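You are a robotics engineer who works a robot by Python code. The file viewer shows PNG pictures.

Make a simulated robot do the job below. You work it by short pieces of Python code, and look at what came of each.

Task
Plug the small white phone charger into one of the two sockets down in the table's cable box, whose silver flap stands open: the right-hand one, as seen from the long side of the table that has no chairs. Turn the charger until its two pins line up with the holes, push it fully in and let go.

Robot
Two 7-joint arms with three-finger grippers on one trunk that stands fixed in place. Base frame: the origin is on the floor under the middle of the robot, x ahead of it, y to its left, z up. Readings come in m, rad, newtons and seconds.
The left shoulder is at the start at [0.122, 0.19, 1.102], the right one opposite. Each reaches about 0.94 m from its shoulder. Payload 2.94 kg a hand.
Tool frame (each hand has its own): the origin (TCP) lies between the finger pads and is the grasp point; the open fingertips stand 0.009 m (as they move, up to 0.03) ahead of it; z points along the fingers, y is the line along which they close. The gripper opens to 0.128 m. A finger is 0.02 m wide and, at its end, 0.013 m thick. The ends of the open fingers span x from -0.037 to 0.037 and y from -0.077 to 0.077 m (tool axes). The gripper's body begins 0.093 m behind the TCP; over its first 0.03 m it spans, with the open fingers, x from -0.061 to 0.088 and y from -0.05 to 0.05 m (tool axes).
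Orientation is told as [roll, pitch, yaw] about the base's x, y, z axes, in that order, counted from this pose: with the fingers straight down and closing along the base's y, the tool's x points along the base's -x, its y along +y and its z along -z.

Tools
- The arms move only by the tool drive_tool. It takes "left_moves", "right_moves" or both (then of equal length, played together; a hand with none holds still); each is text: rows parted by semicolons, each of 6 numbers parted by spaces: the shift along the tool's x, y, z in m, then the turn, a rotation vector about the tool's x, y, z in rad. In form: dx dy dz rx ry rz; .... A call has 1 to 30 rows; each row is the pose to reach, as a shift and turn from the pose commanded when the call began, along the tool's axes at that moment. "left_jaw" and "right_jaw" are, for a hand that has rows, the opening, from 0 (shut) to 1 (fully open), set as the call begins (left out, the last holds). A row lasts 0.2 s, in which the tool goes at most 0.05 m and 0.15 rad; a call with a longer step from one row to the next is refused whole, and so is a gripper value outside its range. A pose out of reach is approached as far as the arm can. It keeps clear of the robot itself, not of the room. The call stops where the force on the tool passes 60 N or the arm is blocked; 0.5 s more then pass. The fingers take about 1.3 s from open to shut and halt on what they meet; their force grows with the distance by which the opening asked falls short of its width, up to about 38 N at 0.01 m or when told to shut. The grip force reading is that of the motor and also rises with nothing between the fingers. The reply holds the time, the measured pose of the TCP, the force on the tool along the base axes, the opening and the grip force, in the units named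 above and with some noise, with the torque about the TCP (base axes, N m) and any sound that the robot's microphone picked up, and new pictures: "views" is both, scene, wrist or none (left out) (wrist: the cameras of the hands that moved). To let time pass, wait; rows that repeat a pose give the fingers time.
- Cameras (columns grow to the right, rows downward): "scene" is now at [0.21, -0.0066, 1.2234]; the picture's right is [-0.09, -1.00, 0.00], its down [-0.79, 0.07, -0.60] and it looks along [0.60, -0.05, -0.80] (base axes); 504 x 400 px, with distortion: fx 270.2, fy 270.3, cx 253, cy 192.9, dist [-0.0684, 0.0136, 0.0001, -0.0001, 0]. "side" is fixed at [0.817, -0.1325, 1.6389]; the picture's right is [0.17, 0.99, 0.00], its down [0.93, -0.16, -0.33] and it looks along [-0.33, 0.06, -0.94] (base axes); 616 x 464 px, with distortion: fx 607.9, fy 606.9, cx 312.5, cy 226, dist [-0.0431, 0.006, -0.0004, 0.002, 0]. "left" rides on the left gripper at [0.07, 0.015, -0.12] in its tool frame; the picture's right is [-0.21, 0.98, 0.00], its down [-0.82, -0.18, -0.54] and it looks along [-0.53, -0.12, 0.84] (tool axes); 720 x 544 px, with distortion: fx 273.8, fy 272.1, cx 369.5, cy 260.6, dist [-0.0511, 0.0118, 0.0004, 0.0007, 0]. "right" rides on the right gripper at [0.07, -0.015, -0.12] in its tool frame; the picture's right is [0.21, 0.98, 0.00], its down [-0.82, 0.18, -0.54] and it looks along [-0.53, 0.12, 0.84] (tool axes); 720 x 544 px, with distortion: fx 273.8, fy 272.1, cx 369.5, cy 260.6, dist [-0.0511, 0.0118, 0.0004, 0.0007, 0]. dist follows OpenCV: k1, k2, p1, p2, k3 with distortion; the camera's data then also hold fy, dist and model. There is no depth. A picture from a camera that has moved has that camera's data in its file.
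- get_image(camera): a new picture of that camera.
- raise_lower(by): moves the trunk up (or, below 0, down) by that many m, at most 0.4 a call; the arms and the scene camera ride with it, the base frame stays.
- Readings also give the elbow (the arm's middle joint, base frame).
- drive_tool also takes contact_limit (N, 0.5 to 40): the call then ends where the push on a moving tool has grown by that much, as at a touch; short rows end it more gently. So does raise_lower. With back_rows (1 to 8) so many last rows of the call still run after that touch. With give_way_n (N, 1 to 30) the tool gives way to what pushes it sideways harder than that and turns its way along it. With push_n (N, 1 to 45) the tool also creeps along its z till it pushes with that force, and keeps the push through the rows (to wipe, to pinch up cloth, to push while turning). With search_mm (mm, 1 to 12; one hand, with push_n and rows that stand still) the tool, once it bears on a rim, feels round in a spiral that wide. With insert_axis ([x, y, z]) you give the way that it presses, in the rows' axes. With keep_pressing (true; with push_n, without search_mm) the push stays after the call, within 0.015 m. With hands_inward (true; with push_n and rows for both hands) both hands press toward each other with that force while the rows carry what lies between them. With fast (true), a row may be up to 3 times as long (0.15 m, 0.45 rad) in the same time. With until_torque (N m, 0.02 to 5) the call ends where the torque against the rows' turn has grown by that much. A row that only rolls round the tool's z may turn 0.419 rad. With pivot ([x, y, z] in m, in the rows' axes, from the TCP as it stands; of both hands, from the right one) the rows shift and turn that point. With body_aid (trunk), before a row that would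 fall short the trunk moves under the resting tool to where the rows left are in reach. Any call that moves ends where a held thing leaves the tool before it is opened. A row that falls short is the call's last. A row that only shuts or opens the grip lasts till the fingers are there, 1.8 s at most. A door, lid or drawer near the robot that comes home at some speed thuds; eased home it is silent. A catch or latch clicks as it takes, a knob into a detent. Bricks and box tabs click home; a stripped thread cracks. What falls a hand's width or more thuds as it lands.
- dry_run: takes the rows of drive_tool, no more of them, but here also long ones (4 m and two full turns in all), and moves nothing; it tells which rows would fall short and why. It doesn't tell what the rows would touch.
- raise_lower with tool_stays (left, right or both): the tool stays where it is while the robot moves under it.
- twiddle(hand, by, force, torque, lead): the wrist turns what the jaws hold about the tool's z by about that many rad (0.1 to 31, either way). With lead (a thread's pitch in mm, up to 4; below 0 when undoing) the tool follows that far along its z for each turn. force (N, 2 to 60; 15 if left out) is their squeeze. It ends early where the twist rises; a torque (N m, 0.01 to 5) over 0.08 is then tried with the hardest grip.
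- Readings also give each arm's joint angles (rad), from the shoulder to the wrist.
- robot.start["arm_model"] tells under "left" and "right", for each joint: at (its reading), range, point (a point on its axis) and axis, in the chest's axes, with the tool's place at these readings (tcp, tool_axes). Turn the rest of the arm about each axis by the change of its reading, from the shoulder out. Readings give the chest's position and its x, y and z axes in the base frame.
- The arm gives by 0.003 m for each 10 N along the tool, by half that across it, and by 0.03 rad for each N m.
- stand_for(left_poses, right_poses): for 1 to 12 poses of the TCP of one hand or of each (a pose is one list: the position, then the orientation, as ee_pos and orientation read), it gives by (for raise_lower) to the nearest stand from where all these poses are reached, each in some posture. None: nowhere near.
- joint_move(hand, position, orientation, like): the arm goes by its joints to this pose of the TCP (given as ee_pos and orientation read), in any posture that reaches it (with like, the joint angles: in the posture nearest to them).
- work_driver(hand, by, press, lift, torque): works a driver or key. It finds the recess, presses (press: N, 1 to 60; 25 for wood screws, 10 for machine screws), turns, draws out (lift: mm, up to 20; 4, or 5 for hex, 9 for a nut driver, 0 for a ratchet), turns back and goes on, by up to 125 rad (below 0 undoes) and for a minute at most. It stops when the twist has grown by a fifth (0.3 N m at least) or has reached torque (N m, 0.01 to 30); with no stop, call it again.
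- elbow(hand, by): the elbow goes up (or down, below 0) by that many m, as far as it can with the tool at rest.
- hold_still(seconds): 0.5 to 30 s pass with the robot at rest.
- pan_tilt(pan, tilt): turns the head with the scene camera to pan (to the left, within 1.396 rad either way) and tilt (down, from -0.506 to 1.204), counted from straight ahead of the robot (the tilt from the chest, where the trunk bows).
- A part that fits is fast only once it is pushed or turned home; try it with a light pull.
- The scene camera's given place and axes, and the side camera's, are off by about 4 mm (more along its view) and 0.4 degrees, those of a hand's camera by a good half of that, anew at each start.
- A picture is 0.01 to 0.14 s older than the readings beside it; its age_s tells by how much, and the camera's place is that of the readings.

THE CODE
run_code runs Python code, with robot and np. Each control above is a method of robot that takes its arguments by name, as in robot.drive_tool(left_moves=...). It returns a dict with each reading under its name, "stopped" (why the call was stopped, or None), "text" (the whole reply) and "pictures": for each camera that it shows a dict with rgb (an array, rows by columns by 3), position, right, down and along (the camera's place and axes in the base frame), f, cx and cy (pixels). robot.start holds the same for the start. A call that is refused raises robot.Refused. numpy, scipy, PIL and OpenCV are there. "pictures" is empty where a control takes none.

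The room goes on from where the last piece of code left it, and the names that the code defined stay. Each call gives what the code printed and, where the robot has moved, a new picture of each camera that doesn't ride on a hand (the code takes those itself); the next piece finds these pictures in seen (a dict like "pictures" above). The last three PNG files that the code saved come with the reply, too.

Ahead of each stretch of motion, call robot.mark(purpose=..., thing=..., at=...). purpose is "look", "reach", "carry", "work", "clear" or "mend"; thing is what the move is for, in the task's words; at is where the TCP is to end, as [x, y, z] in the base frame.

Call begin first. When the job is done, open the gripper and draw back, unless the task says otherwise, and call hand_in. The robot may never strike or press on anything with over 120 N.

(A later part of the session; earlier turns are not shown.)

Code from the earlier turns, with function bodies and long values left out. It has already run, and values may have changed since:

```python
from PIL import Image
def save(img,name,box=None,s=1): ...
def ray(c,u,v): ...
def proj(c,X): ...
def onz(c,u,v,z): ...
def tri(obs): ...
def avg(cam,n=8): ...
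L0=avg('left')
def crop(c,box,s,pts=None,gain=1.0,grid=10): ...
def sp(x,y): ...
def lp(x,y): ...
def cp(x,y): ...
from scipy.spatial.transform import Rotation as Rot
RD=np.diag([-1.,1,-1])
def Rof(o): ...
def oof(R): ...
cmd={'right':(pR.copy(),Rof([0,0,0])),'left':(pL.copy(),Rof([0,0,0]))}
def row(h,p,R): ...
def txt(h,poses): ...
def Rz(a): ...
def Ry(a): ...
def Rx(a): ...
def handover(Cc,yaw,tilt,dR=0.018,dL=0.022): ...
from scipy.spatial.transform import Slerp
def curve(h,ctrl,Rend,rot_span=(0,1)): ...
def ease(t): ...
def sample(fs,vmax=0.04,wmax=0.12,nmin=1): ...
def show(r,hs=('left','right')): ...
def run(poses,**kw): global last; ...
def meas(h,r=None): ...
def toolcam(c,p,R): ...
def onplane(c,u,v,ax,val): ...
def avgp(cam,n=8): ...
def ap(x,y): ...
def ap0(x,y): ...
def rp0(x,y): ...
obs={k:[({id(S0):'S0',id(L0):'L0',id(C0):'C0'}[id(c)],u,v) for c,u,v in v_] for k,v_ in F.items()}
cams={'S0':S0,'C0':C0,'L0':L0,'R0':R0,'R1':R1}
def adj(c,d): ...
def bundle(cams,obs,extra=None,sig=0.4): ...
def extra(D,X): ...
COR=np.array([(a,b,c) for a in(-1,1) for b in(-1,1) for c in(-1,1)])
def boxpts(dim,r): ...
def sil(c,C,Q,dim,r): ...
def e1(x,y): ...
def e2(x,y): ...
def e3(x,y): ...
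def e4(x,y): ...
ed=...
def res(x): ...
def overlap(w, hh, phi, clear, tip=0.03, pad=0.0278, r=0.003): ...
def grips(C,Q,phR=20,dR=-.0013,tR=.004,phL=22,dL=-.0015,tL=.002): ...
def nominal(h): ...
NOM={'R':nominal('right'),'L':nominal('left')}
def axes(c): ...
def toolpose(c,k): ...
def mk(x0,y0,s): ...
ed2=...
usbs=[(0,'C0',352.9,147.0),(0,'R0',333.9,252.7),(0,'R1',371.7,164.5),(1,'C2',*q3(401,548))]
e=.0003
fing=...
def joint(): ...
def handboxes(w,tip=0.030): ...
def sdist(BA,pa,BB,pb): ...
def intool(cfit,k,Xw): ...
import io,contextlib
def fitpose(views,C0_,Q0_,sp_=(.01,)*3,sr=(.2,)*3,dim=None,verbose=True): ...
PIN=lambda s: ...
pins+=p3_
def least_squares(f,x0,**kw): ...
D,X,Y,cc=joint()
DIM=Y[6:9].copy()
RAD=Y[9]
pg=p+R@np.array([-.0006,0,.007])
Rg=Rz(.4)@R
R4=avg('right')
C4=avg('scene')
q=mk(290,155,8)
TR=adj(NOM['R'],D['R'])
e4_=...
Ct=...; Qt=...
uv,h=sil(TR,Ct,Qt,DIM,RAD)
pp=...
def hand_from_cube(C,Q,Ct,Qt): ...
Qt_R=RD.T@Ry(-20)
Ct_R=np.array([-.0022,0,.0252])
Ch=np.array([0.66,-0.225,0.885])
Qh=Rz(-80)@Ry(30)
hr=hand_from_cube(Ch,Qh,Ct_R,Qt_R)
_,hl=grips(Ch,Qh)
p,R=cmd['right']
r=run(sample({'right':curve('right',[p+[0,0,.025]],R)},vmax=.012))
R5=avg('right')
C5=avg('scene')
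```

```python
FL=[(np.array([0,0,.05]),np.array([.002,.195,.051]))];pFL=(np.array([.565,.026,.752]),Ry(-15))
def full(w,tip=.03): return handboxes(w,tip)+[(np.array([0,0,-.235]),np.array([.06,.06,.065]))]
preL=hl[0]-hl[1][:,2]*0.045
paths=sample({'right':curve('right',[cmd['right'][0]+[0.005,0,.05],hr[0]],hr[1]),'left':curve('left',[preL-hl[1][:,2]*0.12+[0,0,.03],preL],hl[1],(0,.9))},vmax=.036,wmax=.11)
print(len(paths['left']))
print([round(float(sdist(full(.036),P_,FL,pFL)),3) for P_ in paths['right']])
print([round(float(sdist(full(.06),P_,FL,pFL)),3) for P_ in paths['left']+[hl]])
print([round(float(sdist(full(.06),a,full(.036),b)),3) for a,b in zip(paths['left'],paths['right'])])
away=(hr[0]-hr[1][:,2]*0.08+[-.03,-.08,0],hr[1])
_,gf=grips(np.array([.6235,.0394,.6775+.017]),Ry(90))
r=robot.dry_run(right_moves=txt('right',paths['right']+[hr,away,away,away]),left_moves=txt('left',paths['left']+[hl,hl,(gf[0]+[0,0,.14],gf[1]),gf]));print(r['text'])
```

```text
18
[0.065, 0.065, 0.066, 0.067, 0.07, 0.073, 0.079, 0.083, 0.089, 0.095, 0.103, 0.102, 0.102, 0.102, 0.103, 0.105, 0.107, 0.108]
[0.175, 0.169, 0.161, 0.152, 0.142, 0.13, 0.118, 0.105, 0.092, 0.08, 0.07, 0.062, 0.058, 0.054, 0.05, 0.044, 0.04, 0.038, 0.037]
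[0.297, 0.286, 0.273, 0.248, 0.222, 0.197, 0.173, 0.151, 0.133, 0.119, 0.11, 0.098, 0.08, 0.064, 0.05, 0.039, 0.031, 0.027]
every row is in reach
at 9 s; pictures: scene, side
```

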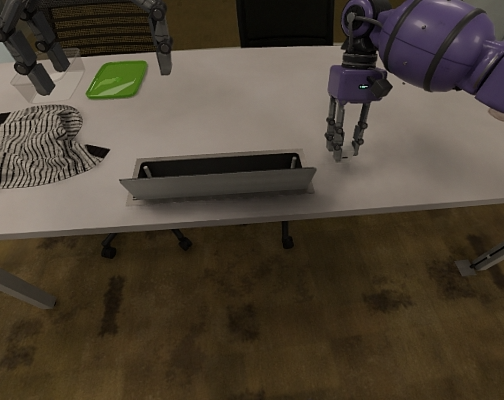

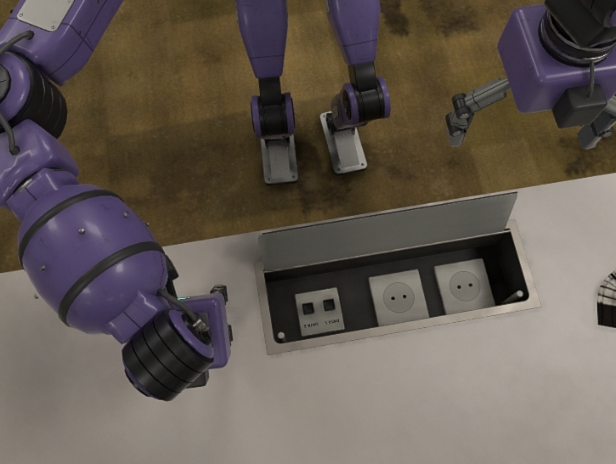

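```python
robot.mark(purpose='carry',thing='small white phone charger',at=list(hr[0]))
r=run(paths,left_jaw=0.44)
R6=avg('right');L6=avg('left');C6=avg('scene');S6=avg('side')
crop(L6,(220,90,540,380),4.5,gain=1.4,grid=20).save('a.png')
crop(R6,(150,0,600,330),3.3,gain=1.4,grid=20).save('b.png')
crop(S6,(120,250,340,430),7,gain=1.4,grid=20).save('c.png')
print(r['left_elbow'],r['right_elbow'])
```

```text
t 12.8 stopped: None
right ee_pos=[0.6644, -0.2412, 0.9037] orientation=[0.004, 0.871, -1.397] wrist_force=[-0.4, 0.4, 0.1] moment=[-0.01, -0.02, -0.01] gripper_width=0.0358 grasp_force=17.6 joint angles=[1.571, 1.288, -0.859, 1.154, -0.82, 1.538, -1.536]
left ee_pos=[0.6239, -0.173, 0.9178] orientation=[-1.078, -0.191, 0.507] wrist_force=[0.5, -0.2, -1.3] moment=[0.01, -0.01, 0.02] gripper_width=0.0559 grasp_force=0.1 joint angles=[1.557, 0.752, -0.899, 1.988, -2.463, 0.883, -1.192]
  | left joints allow a turn about the tool's z of: [0.175, -5.236]
  | right joints allow a turn about the tool's z of: [0.873, -1.571]
  | chest position: [0.0735, -0.0, 1.0999]
[0.4307, 0.3204, 0.9479] [0.3608, -0.464, 1.0565]
at 13 s; pictures: scene, side, a.png, b.png, c.png
```

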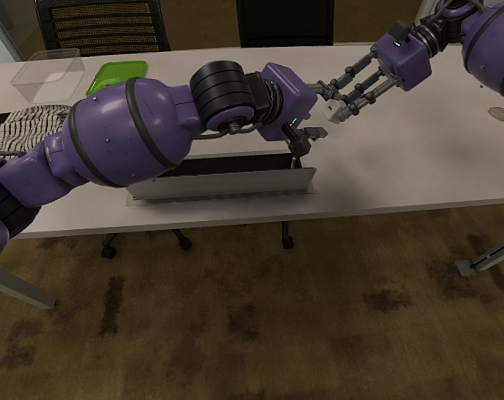

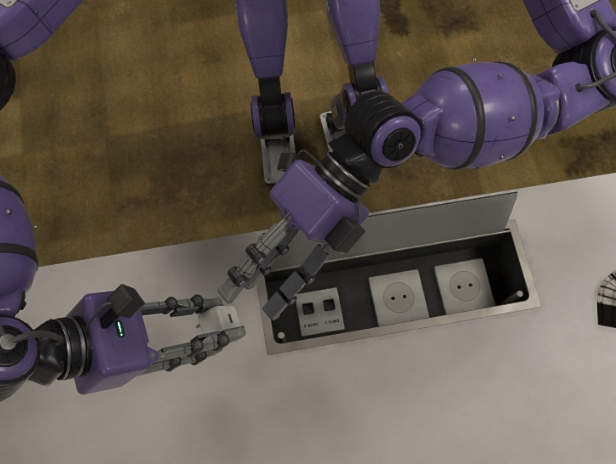

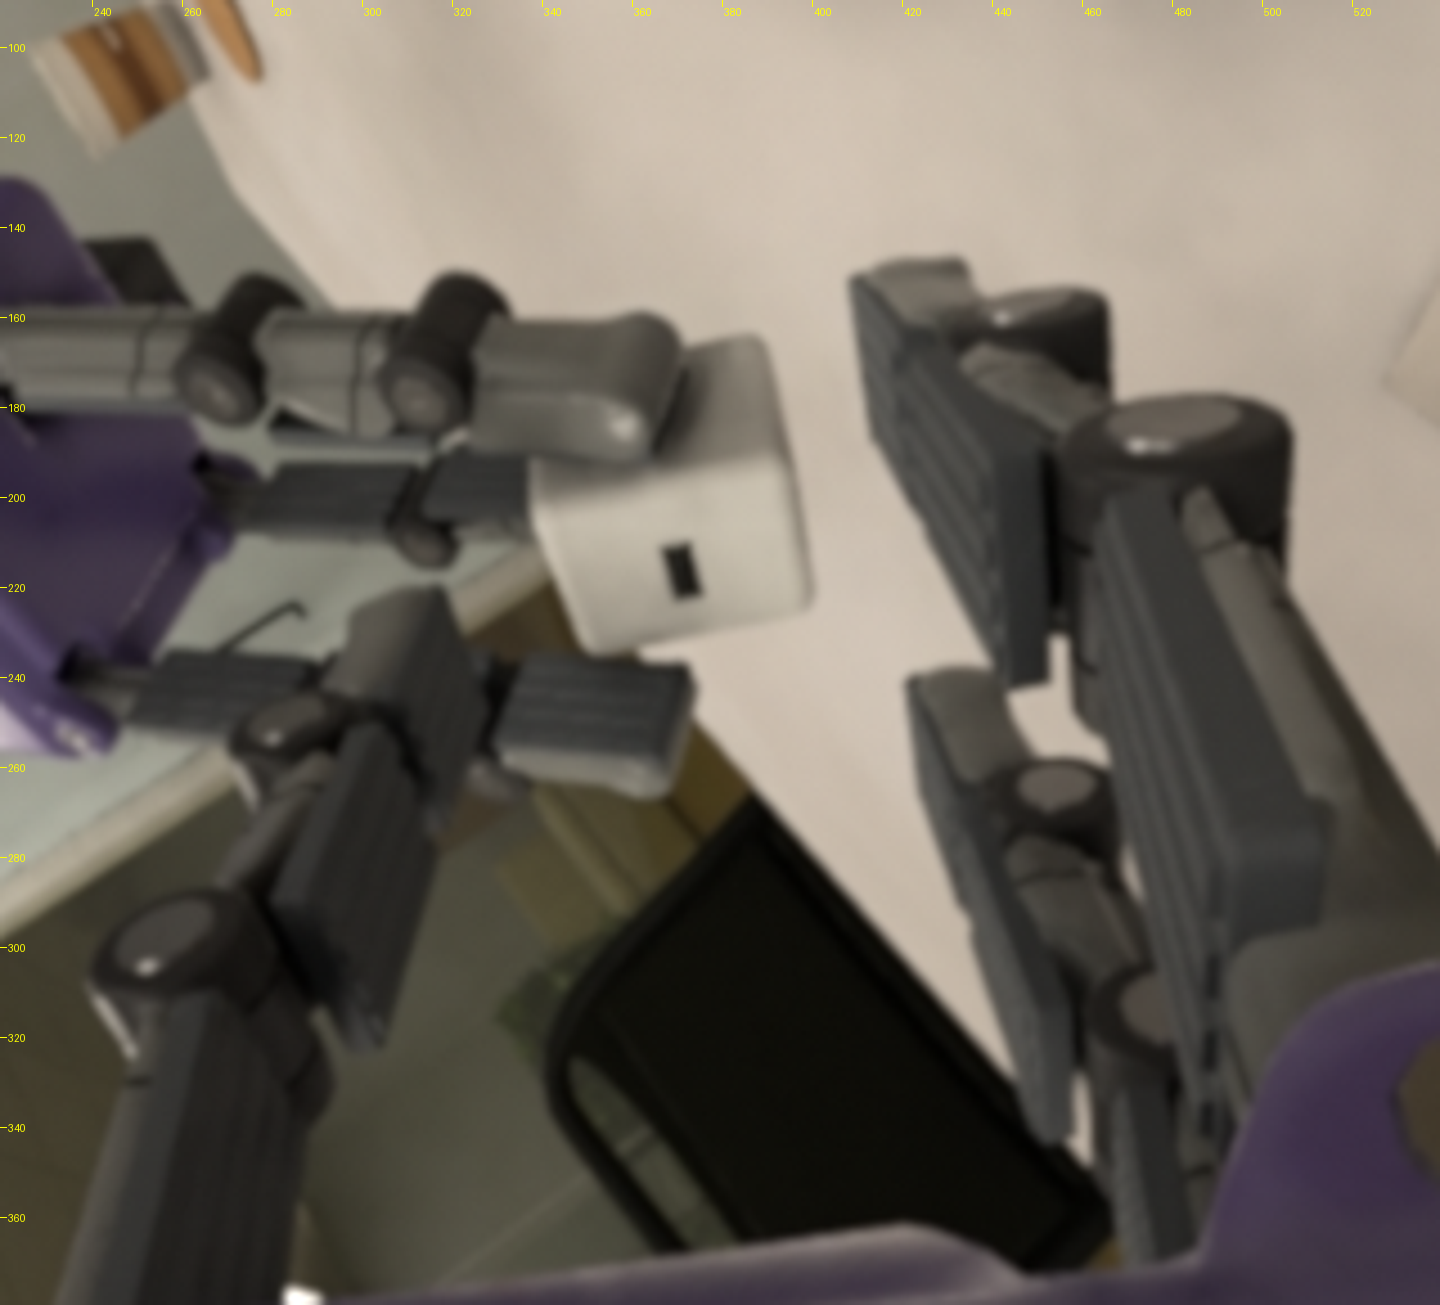

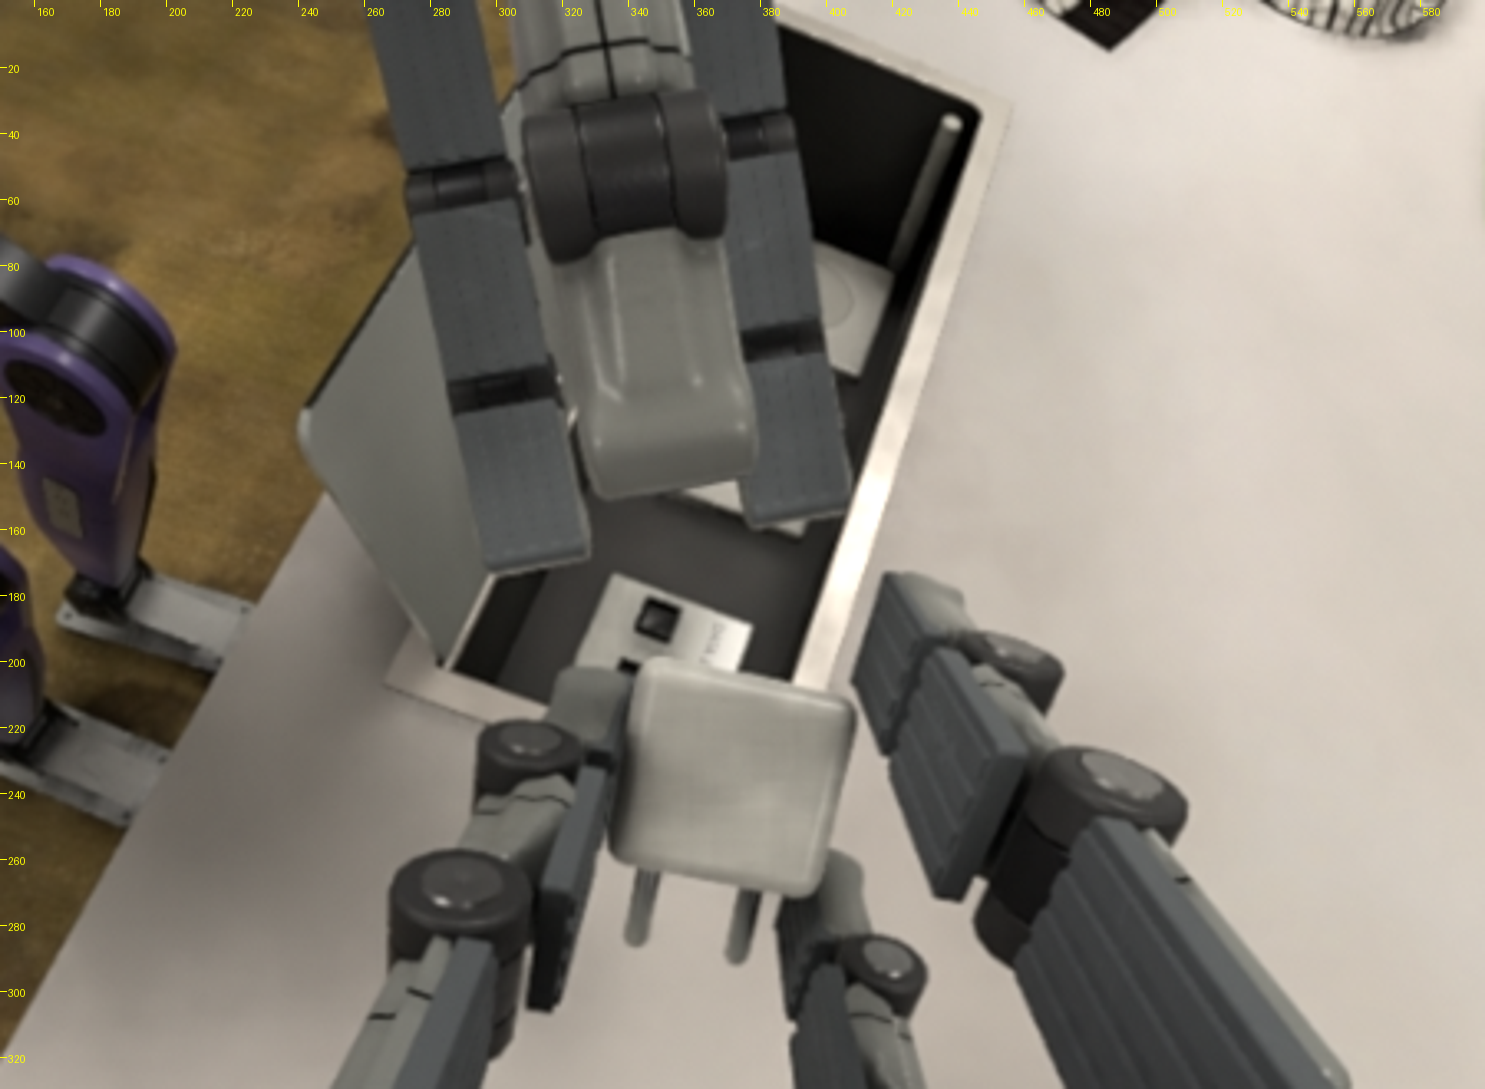

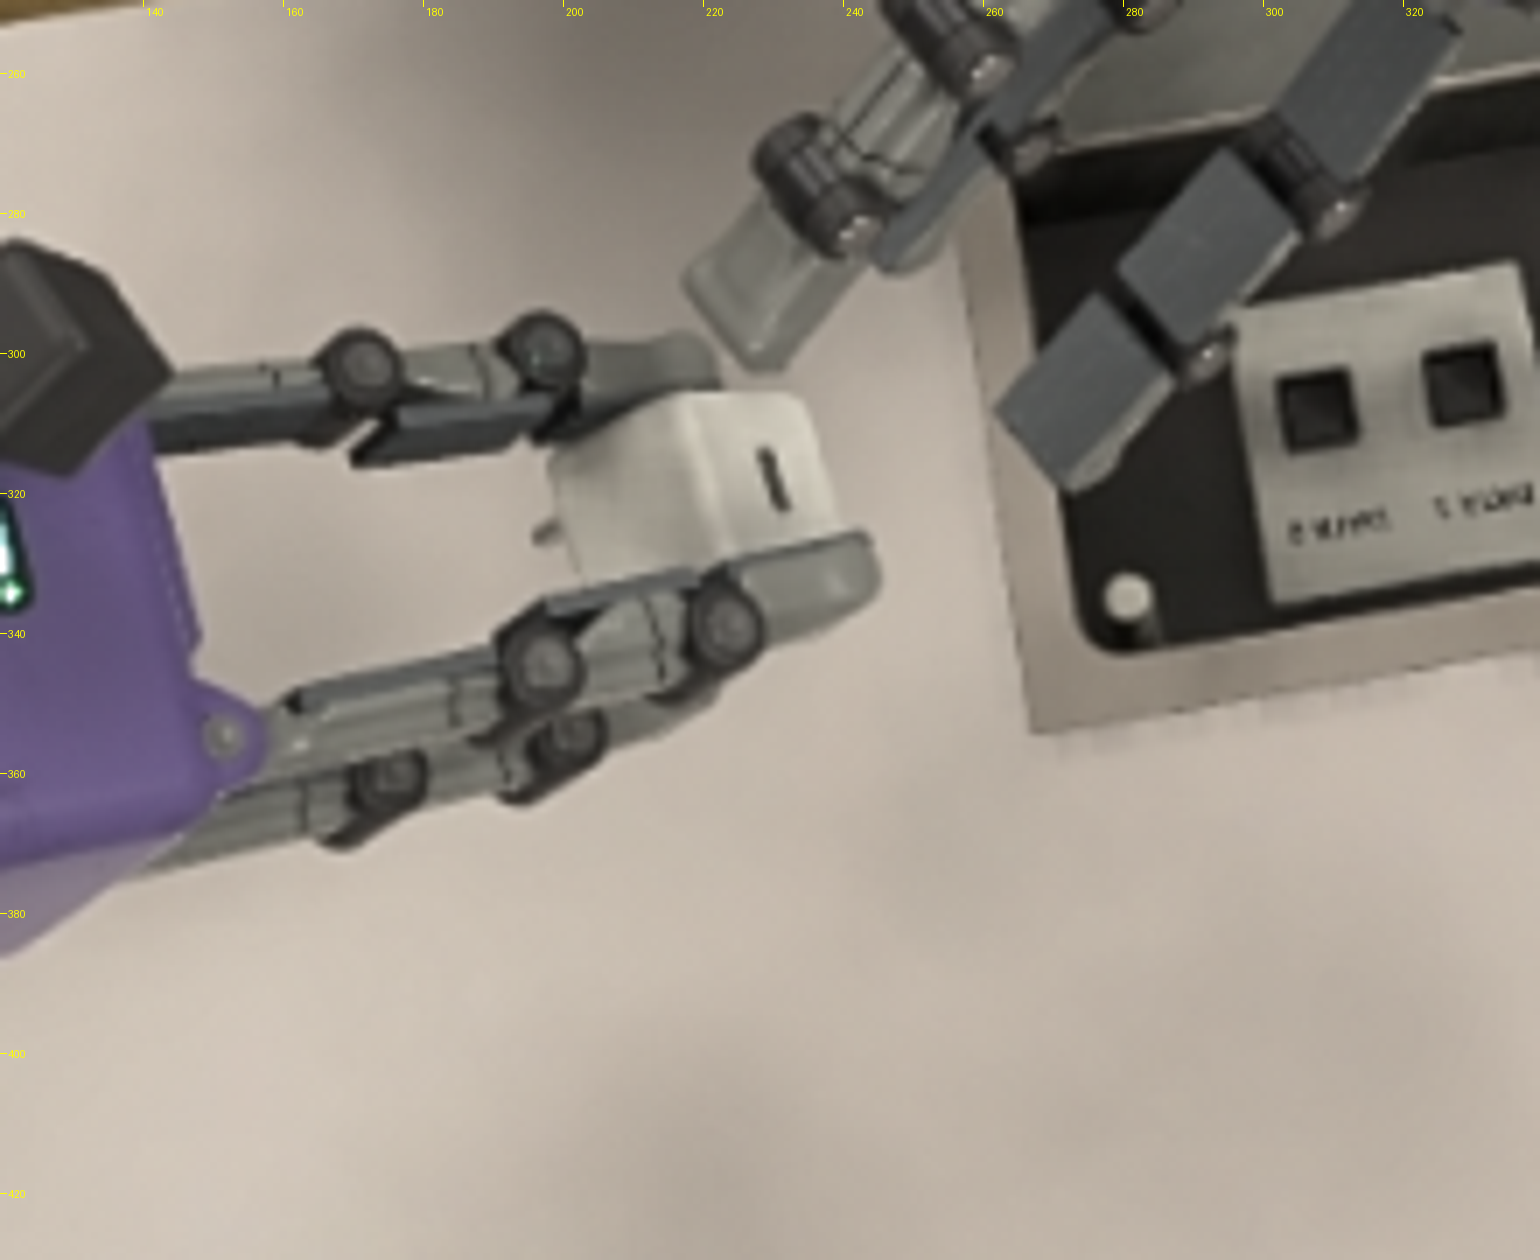

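```python
crop(L6,(295,135,455,285),9,gain=1.5).save('a.png')
crop(R6,(280,135,440,300),8,gain=1.4).save('b.png')
im=Image.new('RGB',(1500,800))
im.paste(crop(L0,(225,230,275,310),10,gain=1.6),(0,0));im.paste(crop(L0,(480,125,530,205),10,gain=1.6),(500,0));im.paste(crop(L0,(475,225,525,305),10,gain=1.6),(1000,0));im.save('c.png')
```

```text
at 13 s; pictures: a.png, b.png, c.png
```

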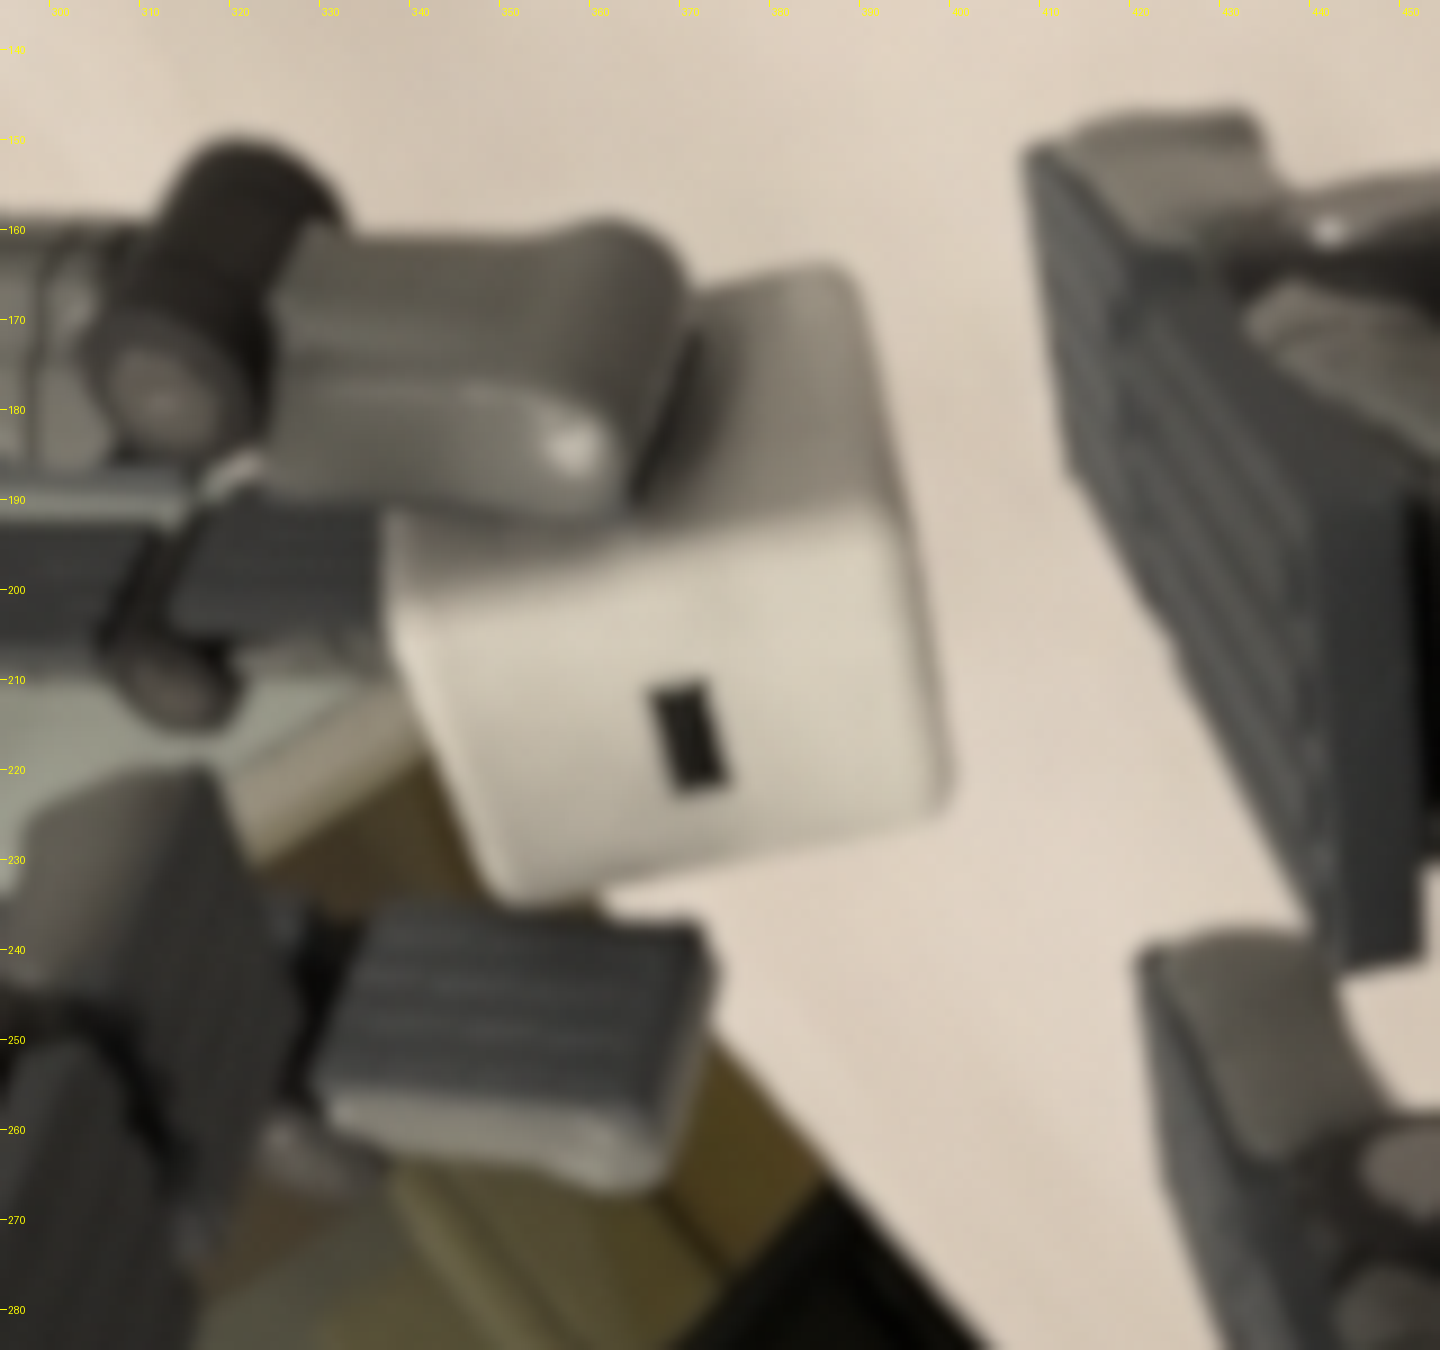

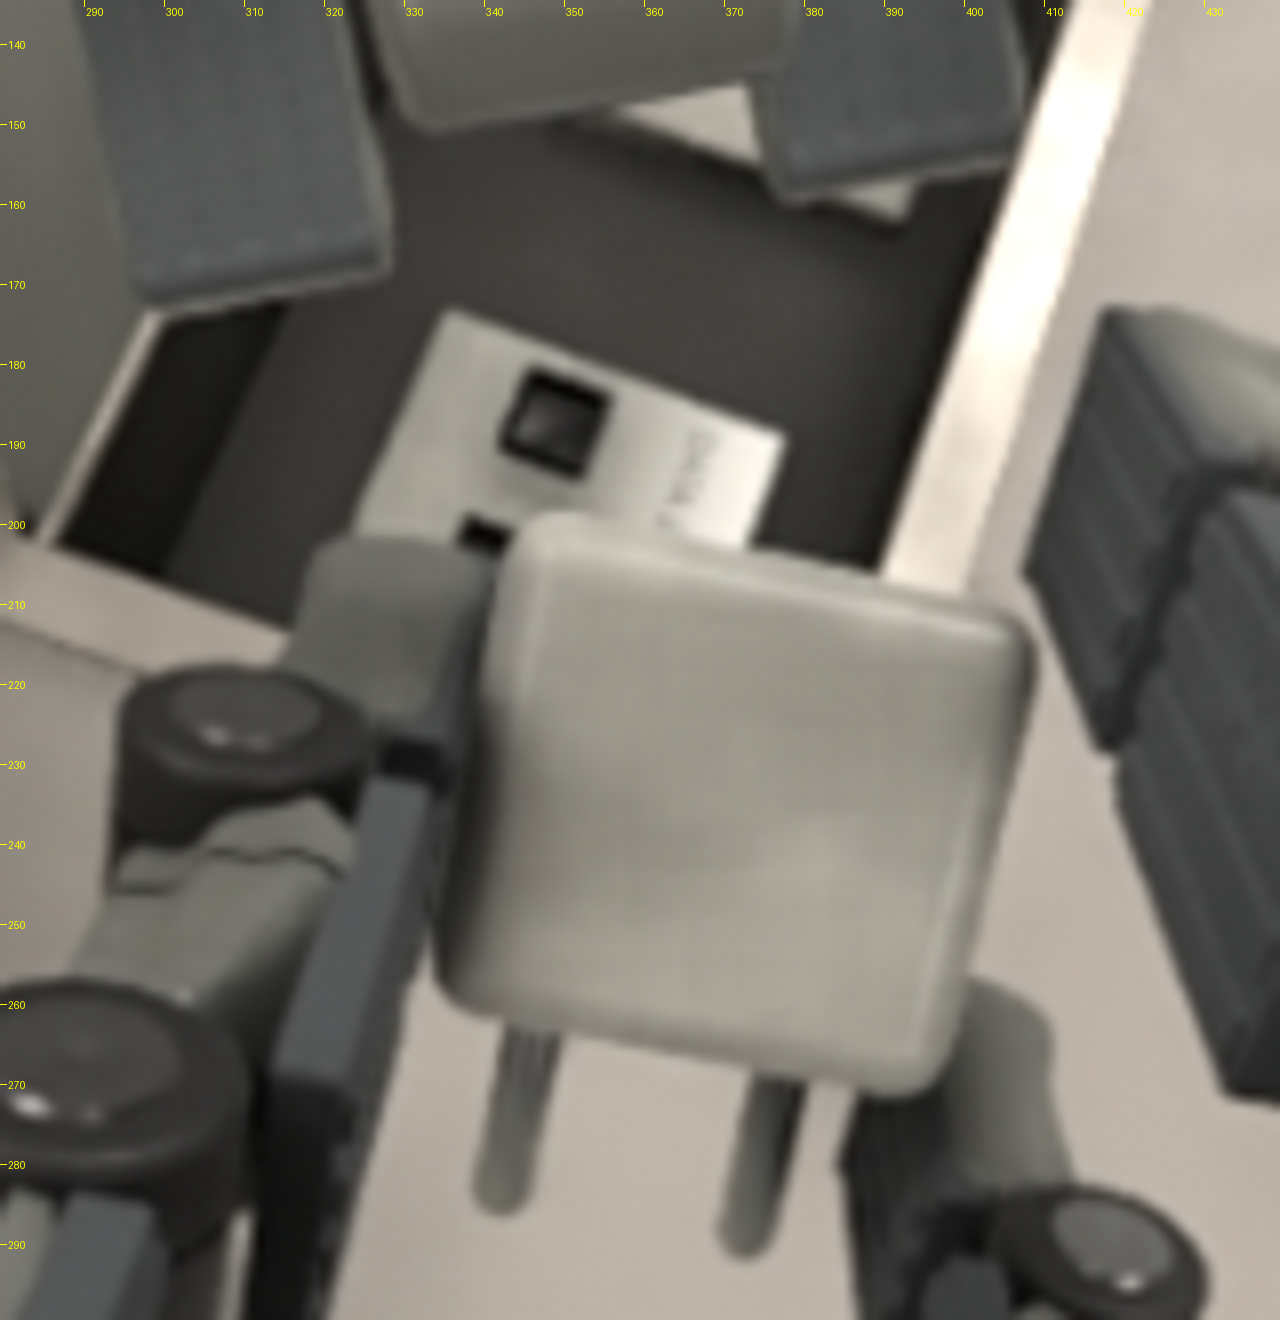

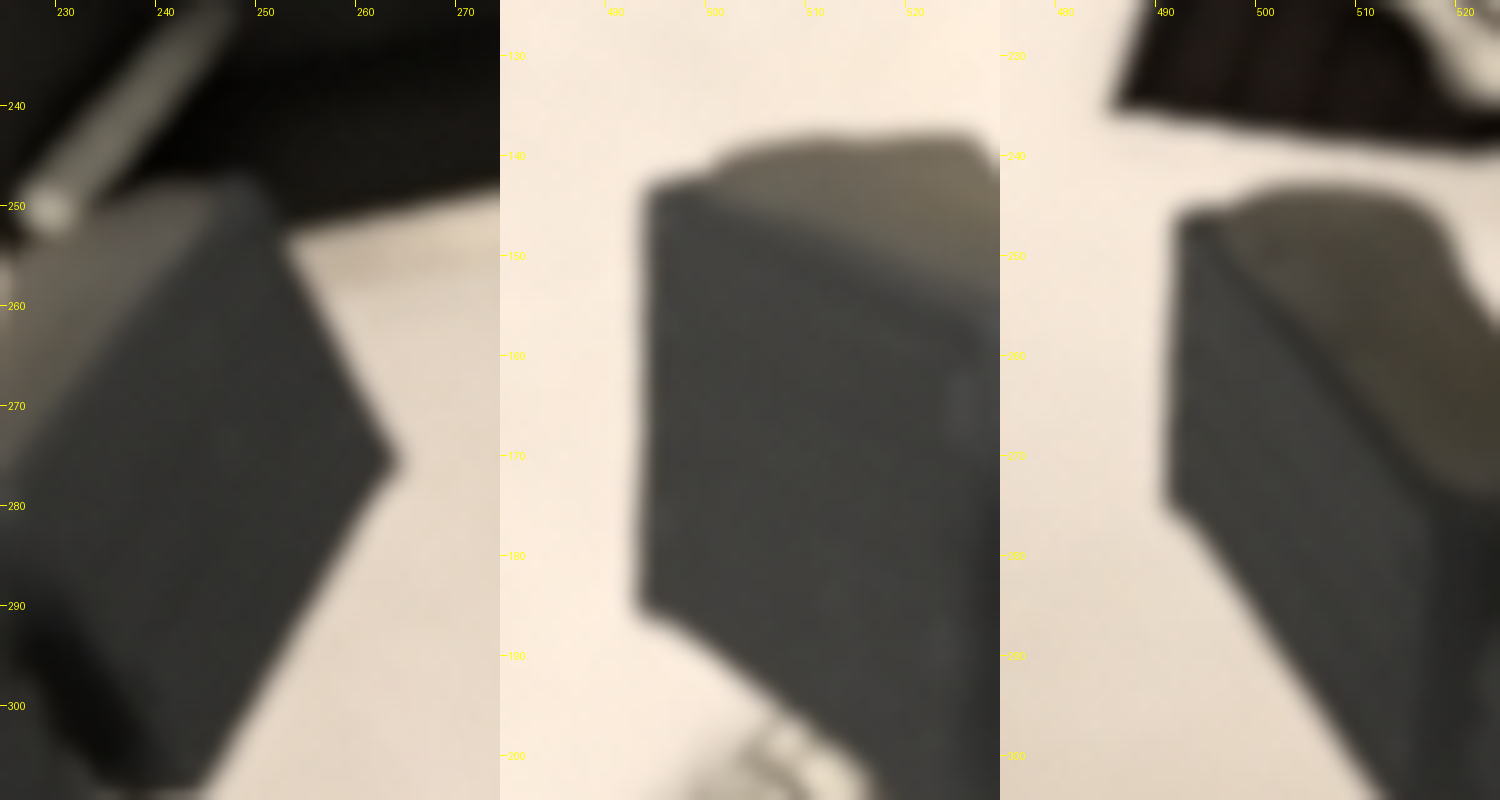

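```python
ql=mk(295,135,9);qr=mk(280,135,8);qs=mk(120,250,7);qw=mk(150,0,3.3)
cams.update(R6=R6,L6=L6)
obs['data_nl'].append(('R6',*qr(448,308)));obs['data_fl'].append(('R6',*qr(787,436)));obs['s1_fr'].append(('R6',*qr(905,221)))
obs['postL'].append(('R6',*qw(952,122)));obs['frame_nr'].append(('R6',*qw(383,683)))
cubes=[dict(C=np.r_[Y[0:2],.771],Q=Rz(np.degrees(Y[2])),table=True,ed=ed,pins=[p[1:] for p in pins if p[0]==0],usb=[p[1:] for p in usbs if p[0]==0]),
dict(C=np.r_[Y[3:5],.771],Q=Rz(np.degrees(Y[5])),table=True,ed=ed2,pins=[p[1:] for p in pins if p[0]==1],usb=[p[1:] for p in usbs if p[0]==1]),
dict(C=Ch,Q=Qh,table=False,ed={'L6':[ql(*p) for p in [(720,284),(800,263),(855,285),(884,400),(917,550),(945,700),(949,800),(850,838),(680,875),(530,908),(480,870),(430,750),(392,650),(384,530)]],
 'R6':[qr(*p) for p in [(560,512),(780,550),(870,572),(990,601),(1025,622),(1035,670),(1007,800),(972,950),(935,1085),(830,1083),(650,1052),(480,1018),(440,990),(436,930),(505,570)]],
 'S0':[qs(*p) for p in [(740,392),(803,402),(826,480),(548,470),(572,550),(620,418)]]},
 pins=[('R6',-1,*qr(498,1217)),('R6',1,*qr(741,1260)),('S0',1,*qs(532,541))],usb=[('L6',*ql(688,738)),('S0',*qs(774,481))])]
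qa=mk(225,230,10);qb=mk(430,125,10);qc=mk(375,225,10)
FG=[('R',None,[.1281,.0538][i],fx,s,u,v) for _,i,fx,s,u,v in fing]
FG+=[('L',None,.1281,fx,s,*p) for fx,s,p in [(.01-e,-1,qa(253,176)),(-.01+e,-1,qa(406,464)),(.037-e,1,qb(644,186)),(.017+e,1,qb(636,611)),(-.017-e,1,qc(1175,212)),(-.037+e,1,qc(1164,506))]]
FG+=[('L',None,.0559,fx,s,*ql(*p)) for fx,s,p in [(.01-e,-1,(212,765)),(.037-e,1,(1021,150)),(.017+e,1,(1066,472)),(-.017-e,1,(1133,951)),(-.037+e,1,(1163,1185))]]
FG+=[('L6','R6',.0559,fx,1,*qr(*p)) for fx,p in [(.037-e,(138,295)),(.017+e,(378,247)),(-.017-e,(788,178)),(-.037+e,(1020,136))]]
FG+=[('L6','S0',.0559,-.017-e,1,*qs(994,410))]
tipz=lambda w,y:y[5] if w>.1 else y[6]+np.interp(w,[.03,.038,.046,.054,.062],[.0004,.0006,.0004,0,-.0008])
def joint2(show_=True):
    names=list(obs); cn=list(cams)
    X0=np.array([tri([(cams[c],u,v) for c,u,v in obs[k]])[0] for k in names])
    pri={'S':[.004,.004,.006,.007,.007,.007],'C':[.004,.004,.006,.007,.007,.007],'L':[.0022,.0022,.003,.004,.004,.004],'R':[.0022,.0022,.003,.004,.004,.004]}
    y0=np.array([.034,.036,.037,.0035,.752,.008,.0285,0.0001])
    n0=24+6*len(cn);n1=n0+len(y0);n2=n1+6*len(cubes)
    def unpack(x):
        return {k:x[6*i:6*i+6] for i,k in enumerate('SCLR')},{k:x[24+6*i:30+6*i] for i,k in enumerate(cn)},x[n0:n1],x[n1:n2].reshape(-1,6),dict(zip(names,x[n2:].reshape(-1,3)))
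    def tp(cc,D,k):
        n=adj(NOM[k[0]],D[k[0]]);R=axes(cc[k])@axes(n).T; return cc[k]['position']-R@n['position'],R
    def res(x,pr=False):
        D,E,y,K,X=unpack(x); cc={k:adj(c,D[k[0]]+E[k]) for k,c in cams.items()};TN={k:adj(NOM[k],D[k]) for k in 'LR'}
        r=[(proj(cc[c],X[k])[0]-(u,v))/.4 for k in names for c,u,v in obs[k]]
        r+=[D[k]/pri[k] for k in D]+[E[k]/(np.array([.0003]*3+[.0006]*3)*(0.01 if k[0]=='S' else 1)) for k in E]
        zs=np.array([X[k][2] for k in X if k.startswith('frame')]); zh=np.array([X[k][2] for k in X if k[0] in 'hs'])
        r+=[(zs-zs.mean())/.0002,(zh-zh.mean())/.0003,(zs.mean()-y[4]-.0005)/.0005]
        dim=y[:3]
        for cu,k6 in zip(cubes,K):
            C=cu['C']+k6[:3];Q=cu['Q']@Rot.from_rotvec(k6[3:]).as_matrix();a=[]
            if cu['table']: r+=[k6[3:5]/.001,(C[2]-dim[2]/2-y[4])/.0001]
            else: r+=[k6[3:]/.03]
            for k,v in cu['ed'].items():
                uv,h=sil(cc[k],C,Q,dim,y[3]); a.append((np.c_[np.array(v),np.ones(len(v))]@h.equations.T).max(1)/0.5)
            a+=[(proj(cc[k],C+Q@[dim[0]/2+.019,s*.0095,0])[0]-(u,v))/.5 for k,s,u,v in cu['pins']]
            a+=[(proj(cc[k],C+Q@[-dim[0]/2,0,0])[0]-(u,v))/.5 for k,u,v in cu['usb']]
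            r+=a
            if pr: print('cube',C,np.degrees(k6[3:]),np.concatenate(a).round(1).tolist())
        f=[]
        for k,c,w,fx,s,u,v in FG:
            P_=np.array([fx,s*(w/2+y[7]),tipz(w,y)])
            if c is None: f.append((proj(TN[k],P_)[0]-(u,v))/.6)
            else:
                p,R=tp(cc,D,k);f.append((proj(cc[c],p+R@P_)[0]-(u,v))/1.)
        if pr: print(np.array(f).round(1).tolist())
        r+=f+[(y[5:8]-[.008,.029,0])/[.0015,.002,.0004]]
        return np.concatenate([np.atleast_1d(a) for a in r])
    s=least_squares(res,np.r_[np.zeros(n0),y0,np.zeros(n2-n1),X0.ravel()],max_nfev=15)
    D,E,y,K,X=unpack(s.x); cov=np.linalg.inv(s.jac.T@s.jac); SD,_,sy,SK,SX=unpack(np.sqrt(np.diag(cov)))
    cc={k:adj(c,D[k[0]]+E[k]) for k,c in cams.items()}
    for k in names: print(k,X[k],SX[k],[round(float(np.linalg.norm(proj(cc[c],X[k])[0]-(u,v))),1) for c,u,v in obs[k]])
    print(D,SD['L']);print(y,'\n',sy);res(s.x,True);print({k:v[:3] for k,v in E.items()})
    return D,X,y,cc,[(cu['C']+k6[:3],cu['Q']@Rot.from_rotvec(k6[3:]).as_matrix()) for cu,k6 in zip(cubes,K)],{k:tp(cc,D,k) for k in cc if k[0] in 'LR'}
import time;t0=time.time()
D,X,Y2,cc,CU,TP=joint2();print(time.time()-t0)
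for k in('L6','R6'):
    p,R=TP[k];print(k,R.T@(CU[2][0]-p),'\n',R.T@CU[2][1])
```

```text
cost 996.8096597771123 446
h1 [0.6237 0.03   0.6771] [0.0005 0.0007 0.0008] [0.3, 0.2, 0.3, 0.5]
h2 [0.6239 0.0491 0.6772] [0.0005 0.0007 0.0008] [0.3, 0.2, 0.4]
h3 [0.6238 0.1392 0.677 ] [0.0007 0.0008 0.0008] [0.1, 0.1]
h4 [0.6238 0.1585 0.677 ] [0.0007 0.0008 0.0008] [0.1, 0.1]
frame_fl [0.6888 0.2308 0.7534] [0.0007 0.0008 0.0006] [0.3, 0.2, 0.1]
frame_nl [0.549  0.2311 0.7534] [0.0006 0.0008 0.0006] [0.1, 0.1, 0.0]
frame_fr [ 0.6897 -0.1791  0.7534] [0.0004 0.0004 0.0006] [0.1, 0.4, 0.3, 0.1]
frame_nr [ 0.5497 -0.1789  0.7535] [0.0003 0.0004 0.0006] [0.2, 0.3, 0.5, 0.2, 0.2]
postL [0.6636 0.2067 0.7484] [0.0006 0.0008 0.0009] [0.1, 0.2, 0.4, 0.3]
postR [ 0.6643 -0.1554  0.7478] [0.0004 0.0005 0.0008] [0.2, 0.6, 0.2, 0.2, 0.2]
flapL [0.5389 0.2065 0.8488] [0.0006 0.0006 0.0012] [0.0, 0.1, 0.2]
data_fl [ 0.6583 -0.0555  0.6724] [0.0004 0.0006 0.0009] [0.2, 0.7, 0.4, 0.5, 0.3, 0.3]
data_fr [ 0.6586 -0.1254  0.6739] [0.0006 0.0006 0.0014] [0.1, 0.3, 0.3]
data_nl [ 0.5899 -0.0562  0.6732] [0.0004 0.0008 0.0011] [0.6, 0.9, 0.3, 0.1]
s1_nr [ 0.5827 -0.0027  0.6769] [0.0005 0.0007 0.0008] [0.1, 0.2]
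s1_nl [0.5831 0.0803 0.677 ] [0.0006 0.0008 0.0008] [0.2, 0.3]
s1_fr [ 0.665  -0.0025  0.677 ] [0.0005 0.0007 0.0008] [0.1, 0.3, 0.5, 0.3]
s1_fl [0.6653 0.0808 0.6767] [0.0006 0.0008 0.0008] [0.6, 0.6, 0.2]
{'S': array([-0.0008, -0.0012,  0.001 ,  0.0017, -0.0007,  0.0016]), 'C': array([ 0.0005,  0.0021, -0.0046, -0.0032,  0.0103, -0.0035]), 'L': array([ 0.001 ,  0.0013,  0.    , -0.0052, -0.0042, -0.0027]), 'R': array([-0.0006,  0.0003,  0.0004, -0.0022,  0.0031, -0.0014])} [0.0003 0.0004 0.0005 0.0018 0.0018 0.0015]
[0.0339 0.0359 0.0396 0.0037 0.7525 0.0069 0.0272 0.0003] 
 [0.0002 0.0002 0.0003 0.0003 0.0005 0.0004 0.0004 0.0001]
cube [ 0.6822 -0.3     0.7724] [-0.0007  0.0011 -0.0504] [0.4, 0.6, 0.7, 1.3, 0.9, 0.3, 0.7, 0.5, 0.4, 0.7, -0.1, 0.3, 0.1, -0.1, -0.5, 0.1, 0.4, 0.7, 1.0, -0.1, -1.0, -0.4, -0.0, 0.1, 0.1, 0.3, 0.1, 0.0, 0.9, 1.2, 0.6, 0.5, -0.1, -0.1, -0.7, -0.3, 0.1, -1.0, -0.3, -0.1, -0.4, 0.2, 0.1, 2.1, 0.9, 0.4, -0.3, -0.1, -0.6, 1.4, 0.6, 0.8, -0.1, -0.6, -0.5, 0.2, 0.2, 0.5, 0.4, 0.7, -0.5]
cube [ 0.6265 -0.2551  0.7723] [-0.0037  0.0035  0.0733] [-1.1, 0.1, -0.4, -0.8, 0.5, 0.2, 0.5, 0.8, 0.1, 0.8, -0.3, 0.7, 0.4, 1.2, 1.1, 0.3, -0.4, -1.6, 1.4, 0.3, 0.7, 0.9, -0.2, -1.2, -0.4, -0.8, -0.1, 0.7, 0.0, 0.6, 0.2, -0.2, -0.6, -0.0, -1.2, 0.1, -0.1, -0.4, 0.3, -0.3, 0.2, 0.4, 1.6, 0.7, 0.7, -0.2, 0.2, -0.6, 0.5, -0.1, -0.1]
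cube [ 0.6602 -0.225   0.8857] [ 0.9852 -1.079  -0.5383] [-1.4, -0.7, -0.4, -0.3, -0.1, 1.2, 0.0, -0.8, -0.2, 0.4, 0.2, 0.8, 0.6, -0.5, -0.8, 1.3, 0.7, 0.0, -1.2, -1.9, -1.0, -0.8, 1.0, 0.2, 1.1, 0.8, -0.7, -0.7, -0.6, -0.4, -0.0, -0.6, -0.7, -1.2, -0.9, -0.2, 0.2, -0.1, 0.6, 8.3, 27.4, -0.0, 0.1, -0.3, -0.7]
[[0.0, 0.1], [-0.8, 0.7], [-0.4, 0.5], [0.3, 0.3], [0.1, 0.2], [0.4, -0.3], [-0.7, 0.5], [-0.2, -1.7], [0.2, -0.0], [-0.3, 0.0], [-0.0, 0.2], [0.1, -0.9], [0.7, 1.0], [-0.4, -0.5], [0.2, 0.2], [0.4, -0.6], [-0.2, 1.3], [0.3, -0.7], [1.3, -0.3], [-0.6, 0.1], [-0.5, 0.2], [-0.5, 0.9], [-0.3, -0.2], [0.6, -0.0], [-0.1, 0.6], [0.6, 0.0], [0.4, 0.3], [-0.2, -0.4]]
{'S0': array([-0., -0.,  0.]), 'C0': array([-0.    ,  0.0001,  0.    ]), 'L0': array([-0.0001,  0.0002, -0.    ]), 'R0': array([0.0005, 0.0001, 0.    ]), 'R1': array([-0.0003,  0.    , -0.0002]), 'R2': array([-0.0002, -0.0003,  0.0006]), 'C2': array([ 0.    , -0.0001, -0.    ]), 'R3': array([-0.    ,  0.0005, -0.0001]), 'R6': array([ 0.0004, -0.0002, -0.0002]), 'L6': array([ 0.    , -0.0008, -0.0004])}
7.10569429397583
L6 [-0.001  -0.001   0.0712] 
 [[ 0.3788 -0.9254  0.0035]
 [-0.0234 -0.0133 -0.9996]
 [ 0.9251  0.3786 -0.0266]]
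R6 [-0.002   0.0002  0.024 ] 
 [[-0.9332 -0.003   0.3592]
 [-0.0081  0.9999 -0.0127]
 [-0.3592 -0.0148 -0.9332]]
at 13 s; pictures: none, as the robot has not moved
```

```python
cubes[2]['pins'][2]=('S0',-1,*qs(532,541))
with contextlib.redirect_stdout(io.StringIO()) as f_: D,X,Y2,cc,CU,TP=joint2()
print(f_.getvalue().split('\n')[0],Y2,X['h1'],X['h2'],D)
DIM=Y2[:3].copy();RAD=Y2[3];USB=np.array([-DIM[0]/2,0,0]);PIN=lambda s:np.array([DIM[0]/2+.019,s*.0095,0])
p,R=TP['L6'];print(R.T@(CU[2][0]-p),'\n',R.T@CU[2][1])
Qc=Slerp([0,1],Rot.from_matrix([CU[2][1],TP['R6'][1]@Qt_R]))(0.35).as_matrix()
_,hl=grips(CU[2][0],Qc,phL=19,dL=-.0011,tL=.0033)
dp=R.T@(hl[0]-p);dR=R.T@hl[1];print(dp,np.degrees(Rot.from_matrix(dR).as_rotvec()))
pc,Rc=cmd['left'];tg=(pc+Rc@dp,Rot.from_matrix(Rc@dR).as_matrix())
robot.mark(purpose='reach',thing='small white phone charger',at=list(tg[0]))
r=run(sample({'left':curve('left',[tg[0]],tg[1],(0,.7))},vmax=.012),contact_limit=5)
R7=avg('right');L7=avg('left');S7=avg('side')
uv,h=sil(adj(L7,D['L']),*CU[2],DIM,RAD)
crop(L7,(295,135,455,285),9,uv[h.vertices],gain=1.5).save('a.png')
crop(R7,(280,135,440,300),8,gain=1.4).save('b.png')
crop(S7,(160,260,280,370),11,gain=1.4).save('c.png')
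```

```text
cost 174.22823763353603 446 [0.0339 0.0359 0.0396 0.0037 0.7525 0.007  0.0273 0.0003] [0.6238 0.03   0.677 ] [0.6239 0.0491 0.677 ] {'S': array([-0.0011, -0.0023,  0.0013,  0.0005, -0.0003,  0.0018]), 'C': array([ 0.0005,  0.002 , -0.0046, -0.0033,  0.0104, -0.0034]), 'L': array([ 0.0009,  0.0013,  0.0001, -0.0053, -0.0042, -0.0026]), 'R': array([-0.0005,  0.0002,  0.0004, -0.0023,  0.0027, -0.0014])}
[-0.001  -0.0008  0.0712] 
 [[ 0.3725 -0.928   0.002 ]
 [-0.0086 -0.0056 -0.9999]
 [ 0.9279  0.3725 -0.0099]]
[-0.0034 -0.0006  0.0446] [0.4701 2.8462 0.0552]
t 14.9 stopped: None
left ee_pos=[0.6485, -0.2046, 0.8982] orientation=[-1.076, -0.165, 0.468] wrist_force=[0.4, 0.5, -0.4] moment=[-0.04, 0.0, 0.02] gripper_width=0.0559 grasp_force=0.0 joint angles=[1.606, 0.688, -0.956, 1.822, -2.391, 0.777, -1.267]
  | left joints allow a turn about the tool's z of: [1.745, -4.014]
  | chest position: [0.0731, -0.0006, 1.0993]
at 15 s; pictures: scene, side, a.png, b.png, c.png
```

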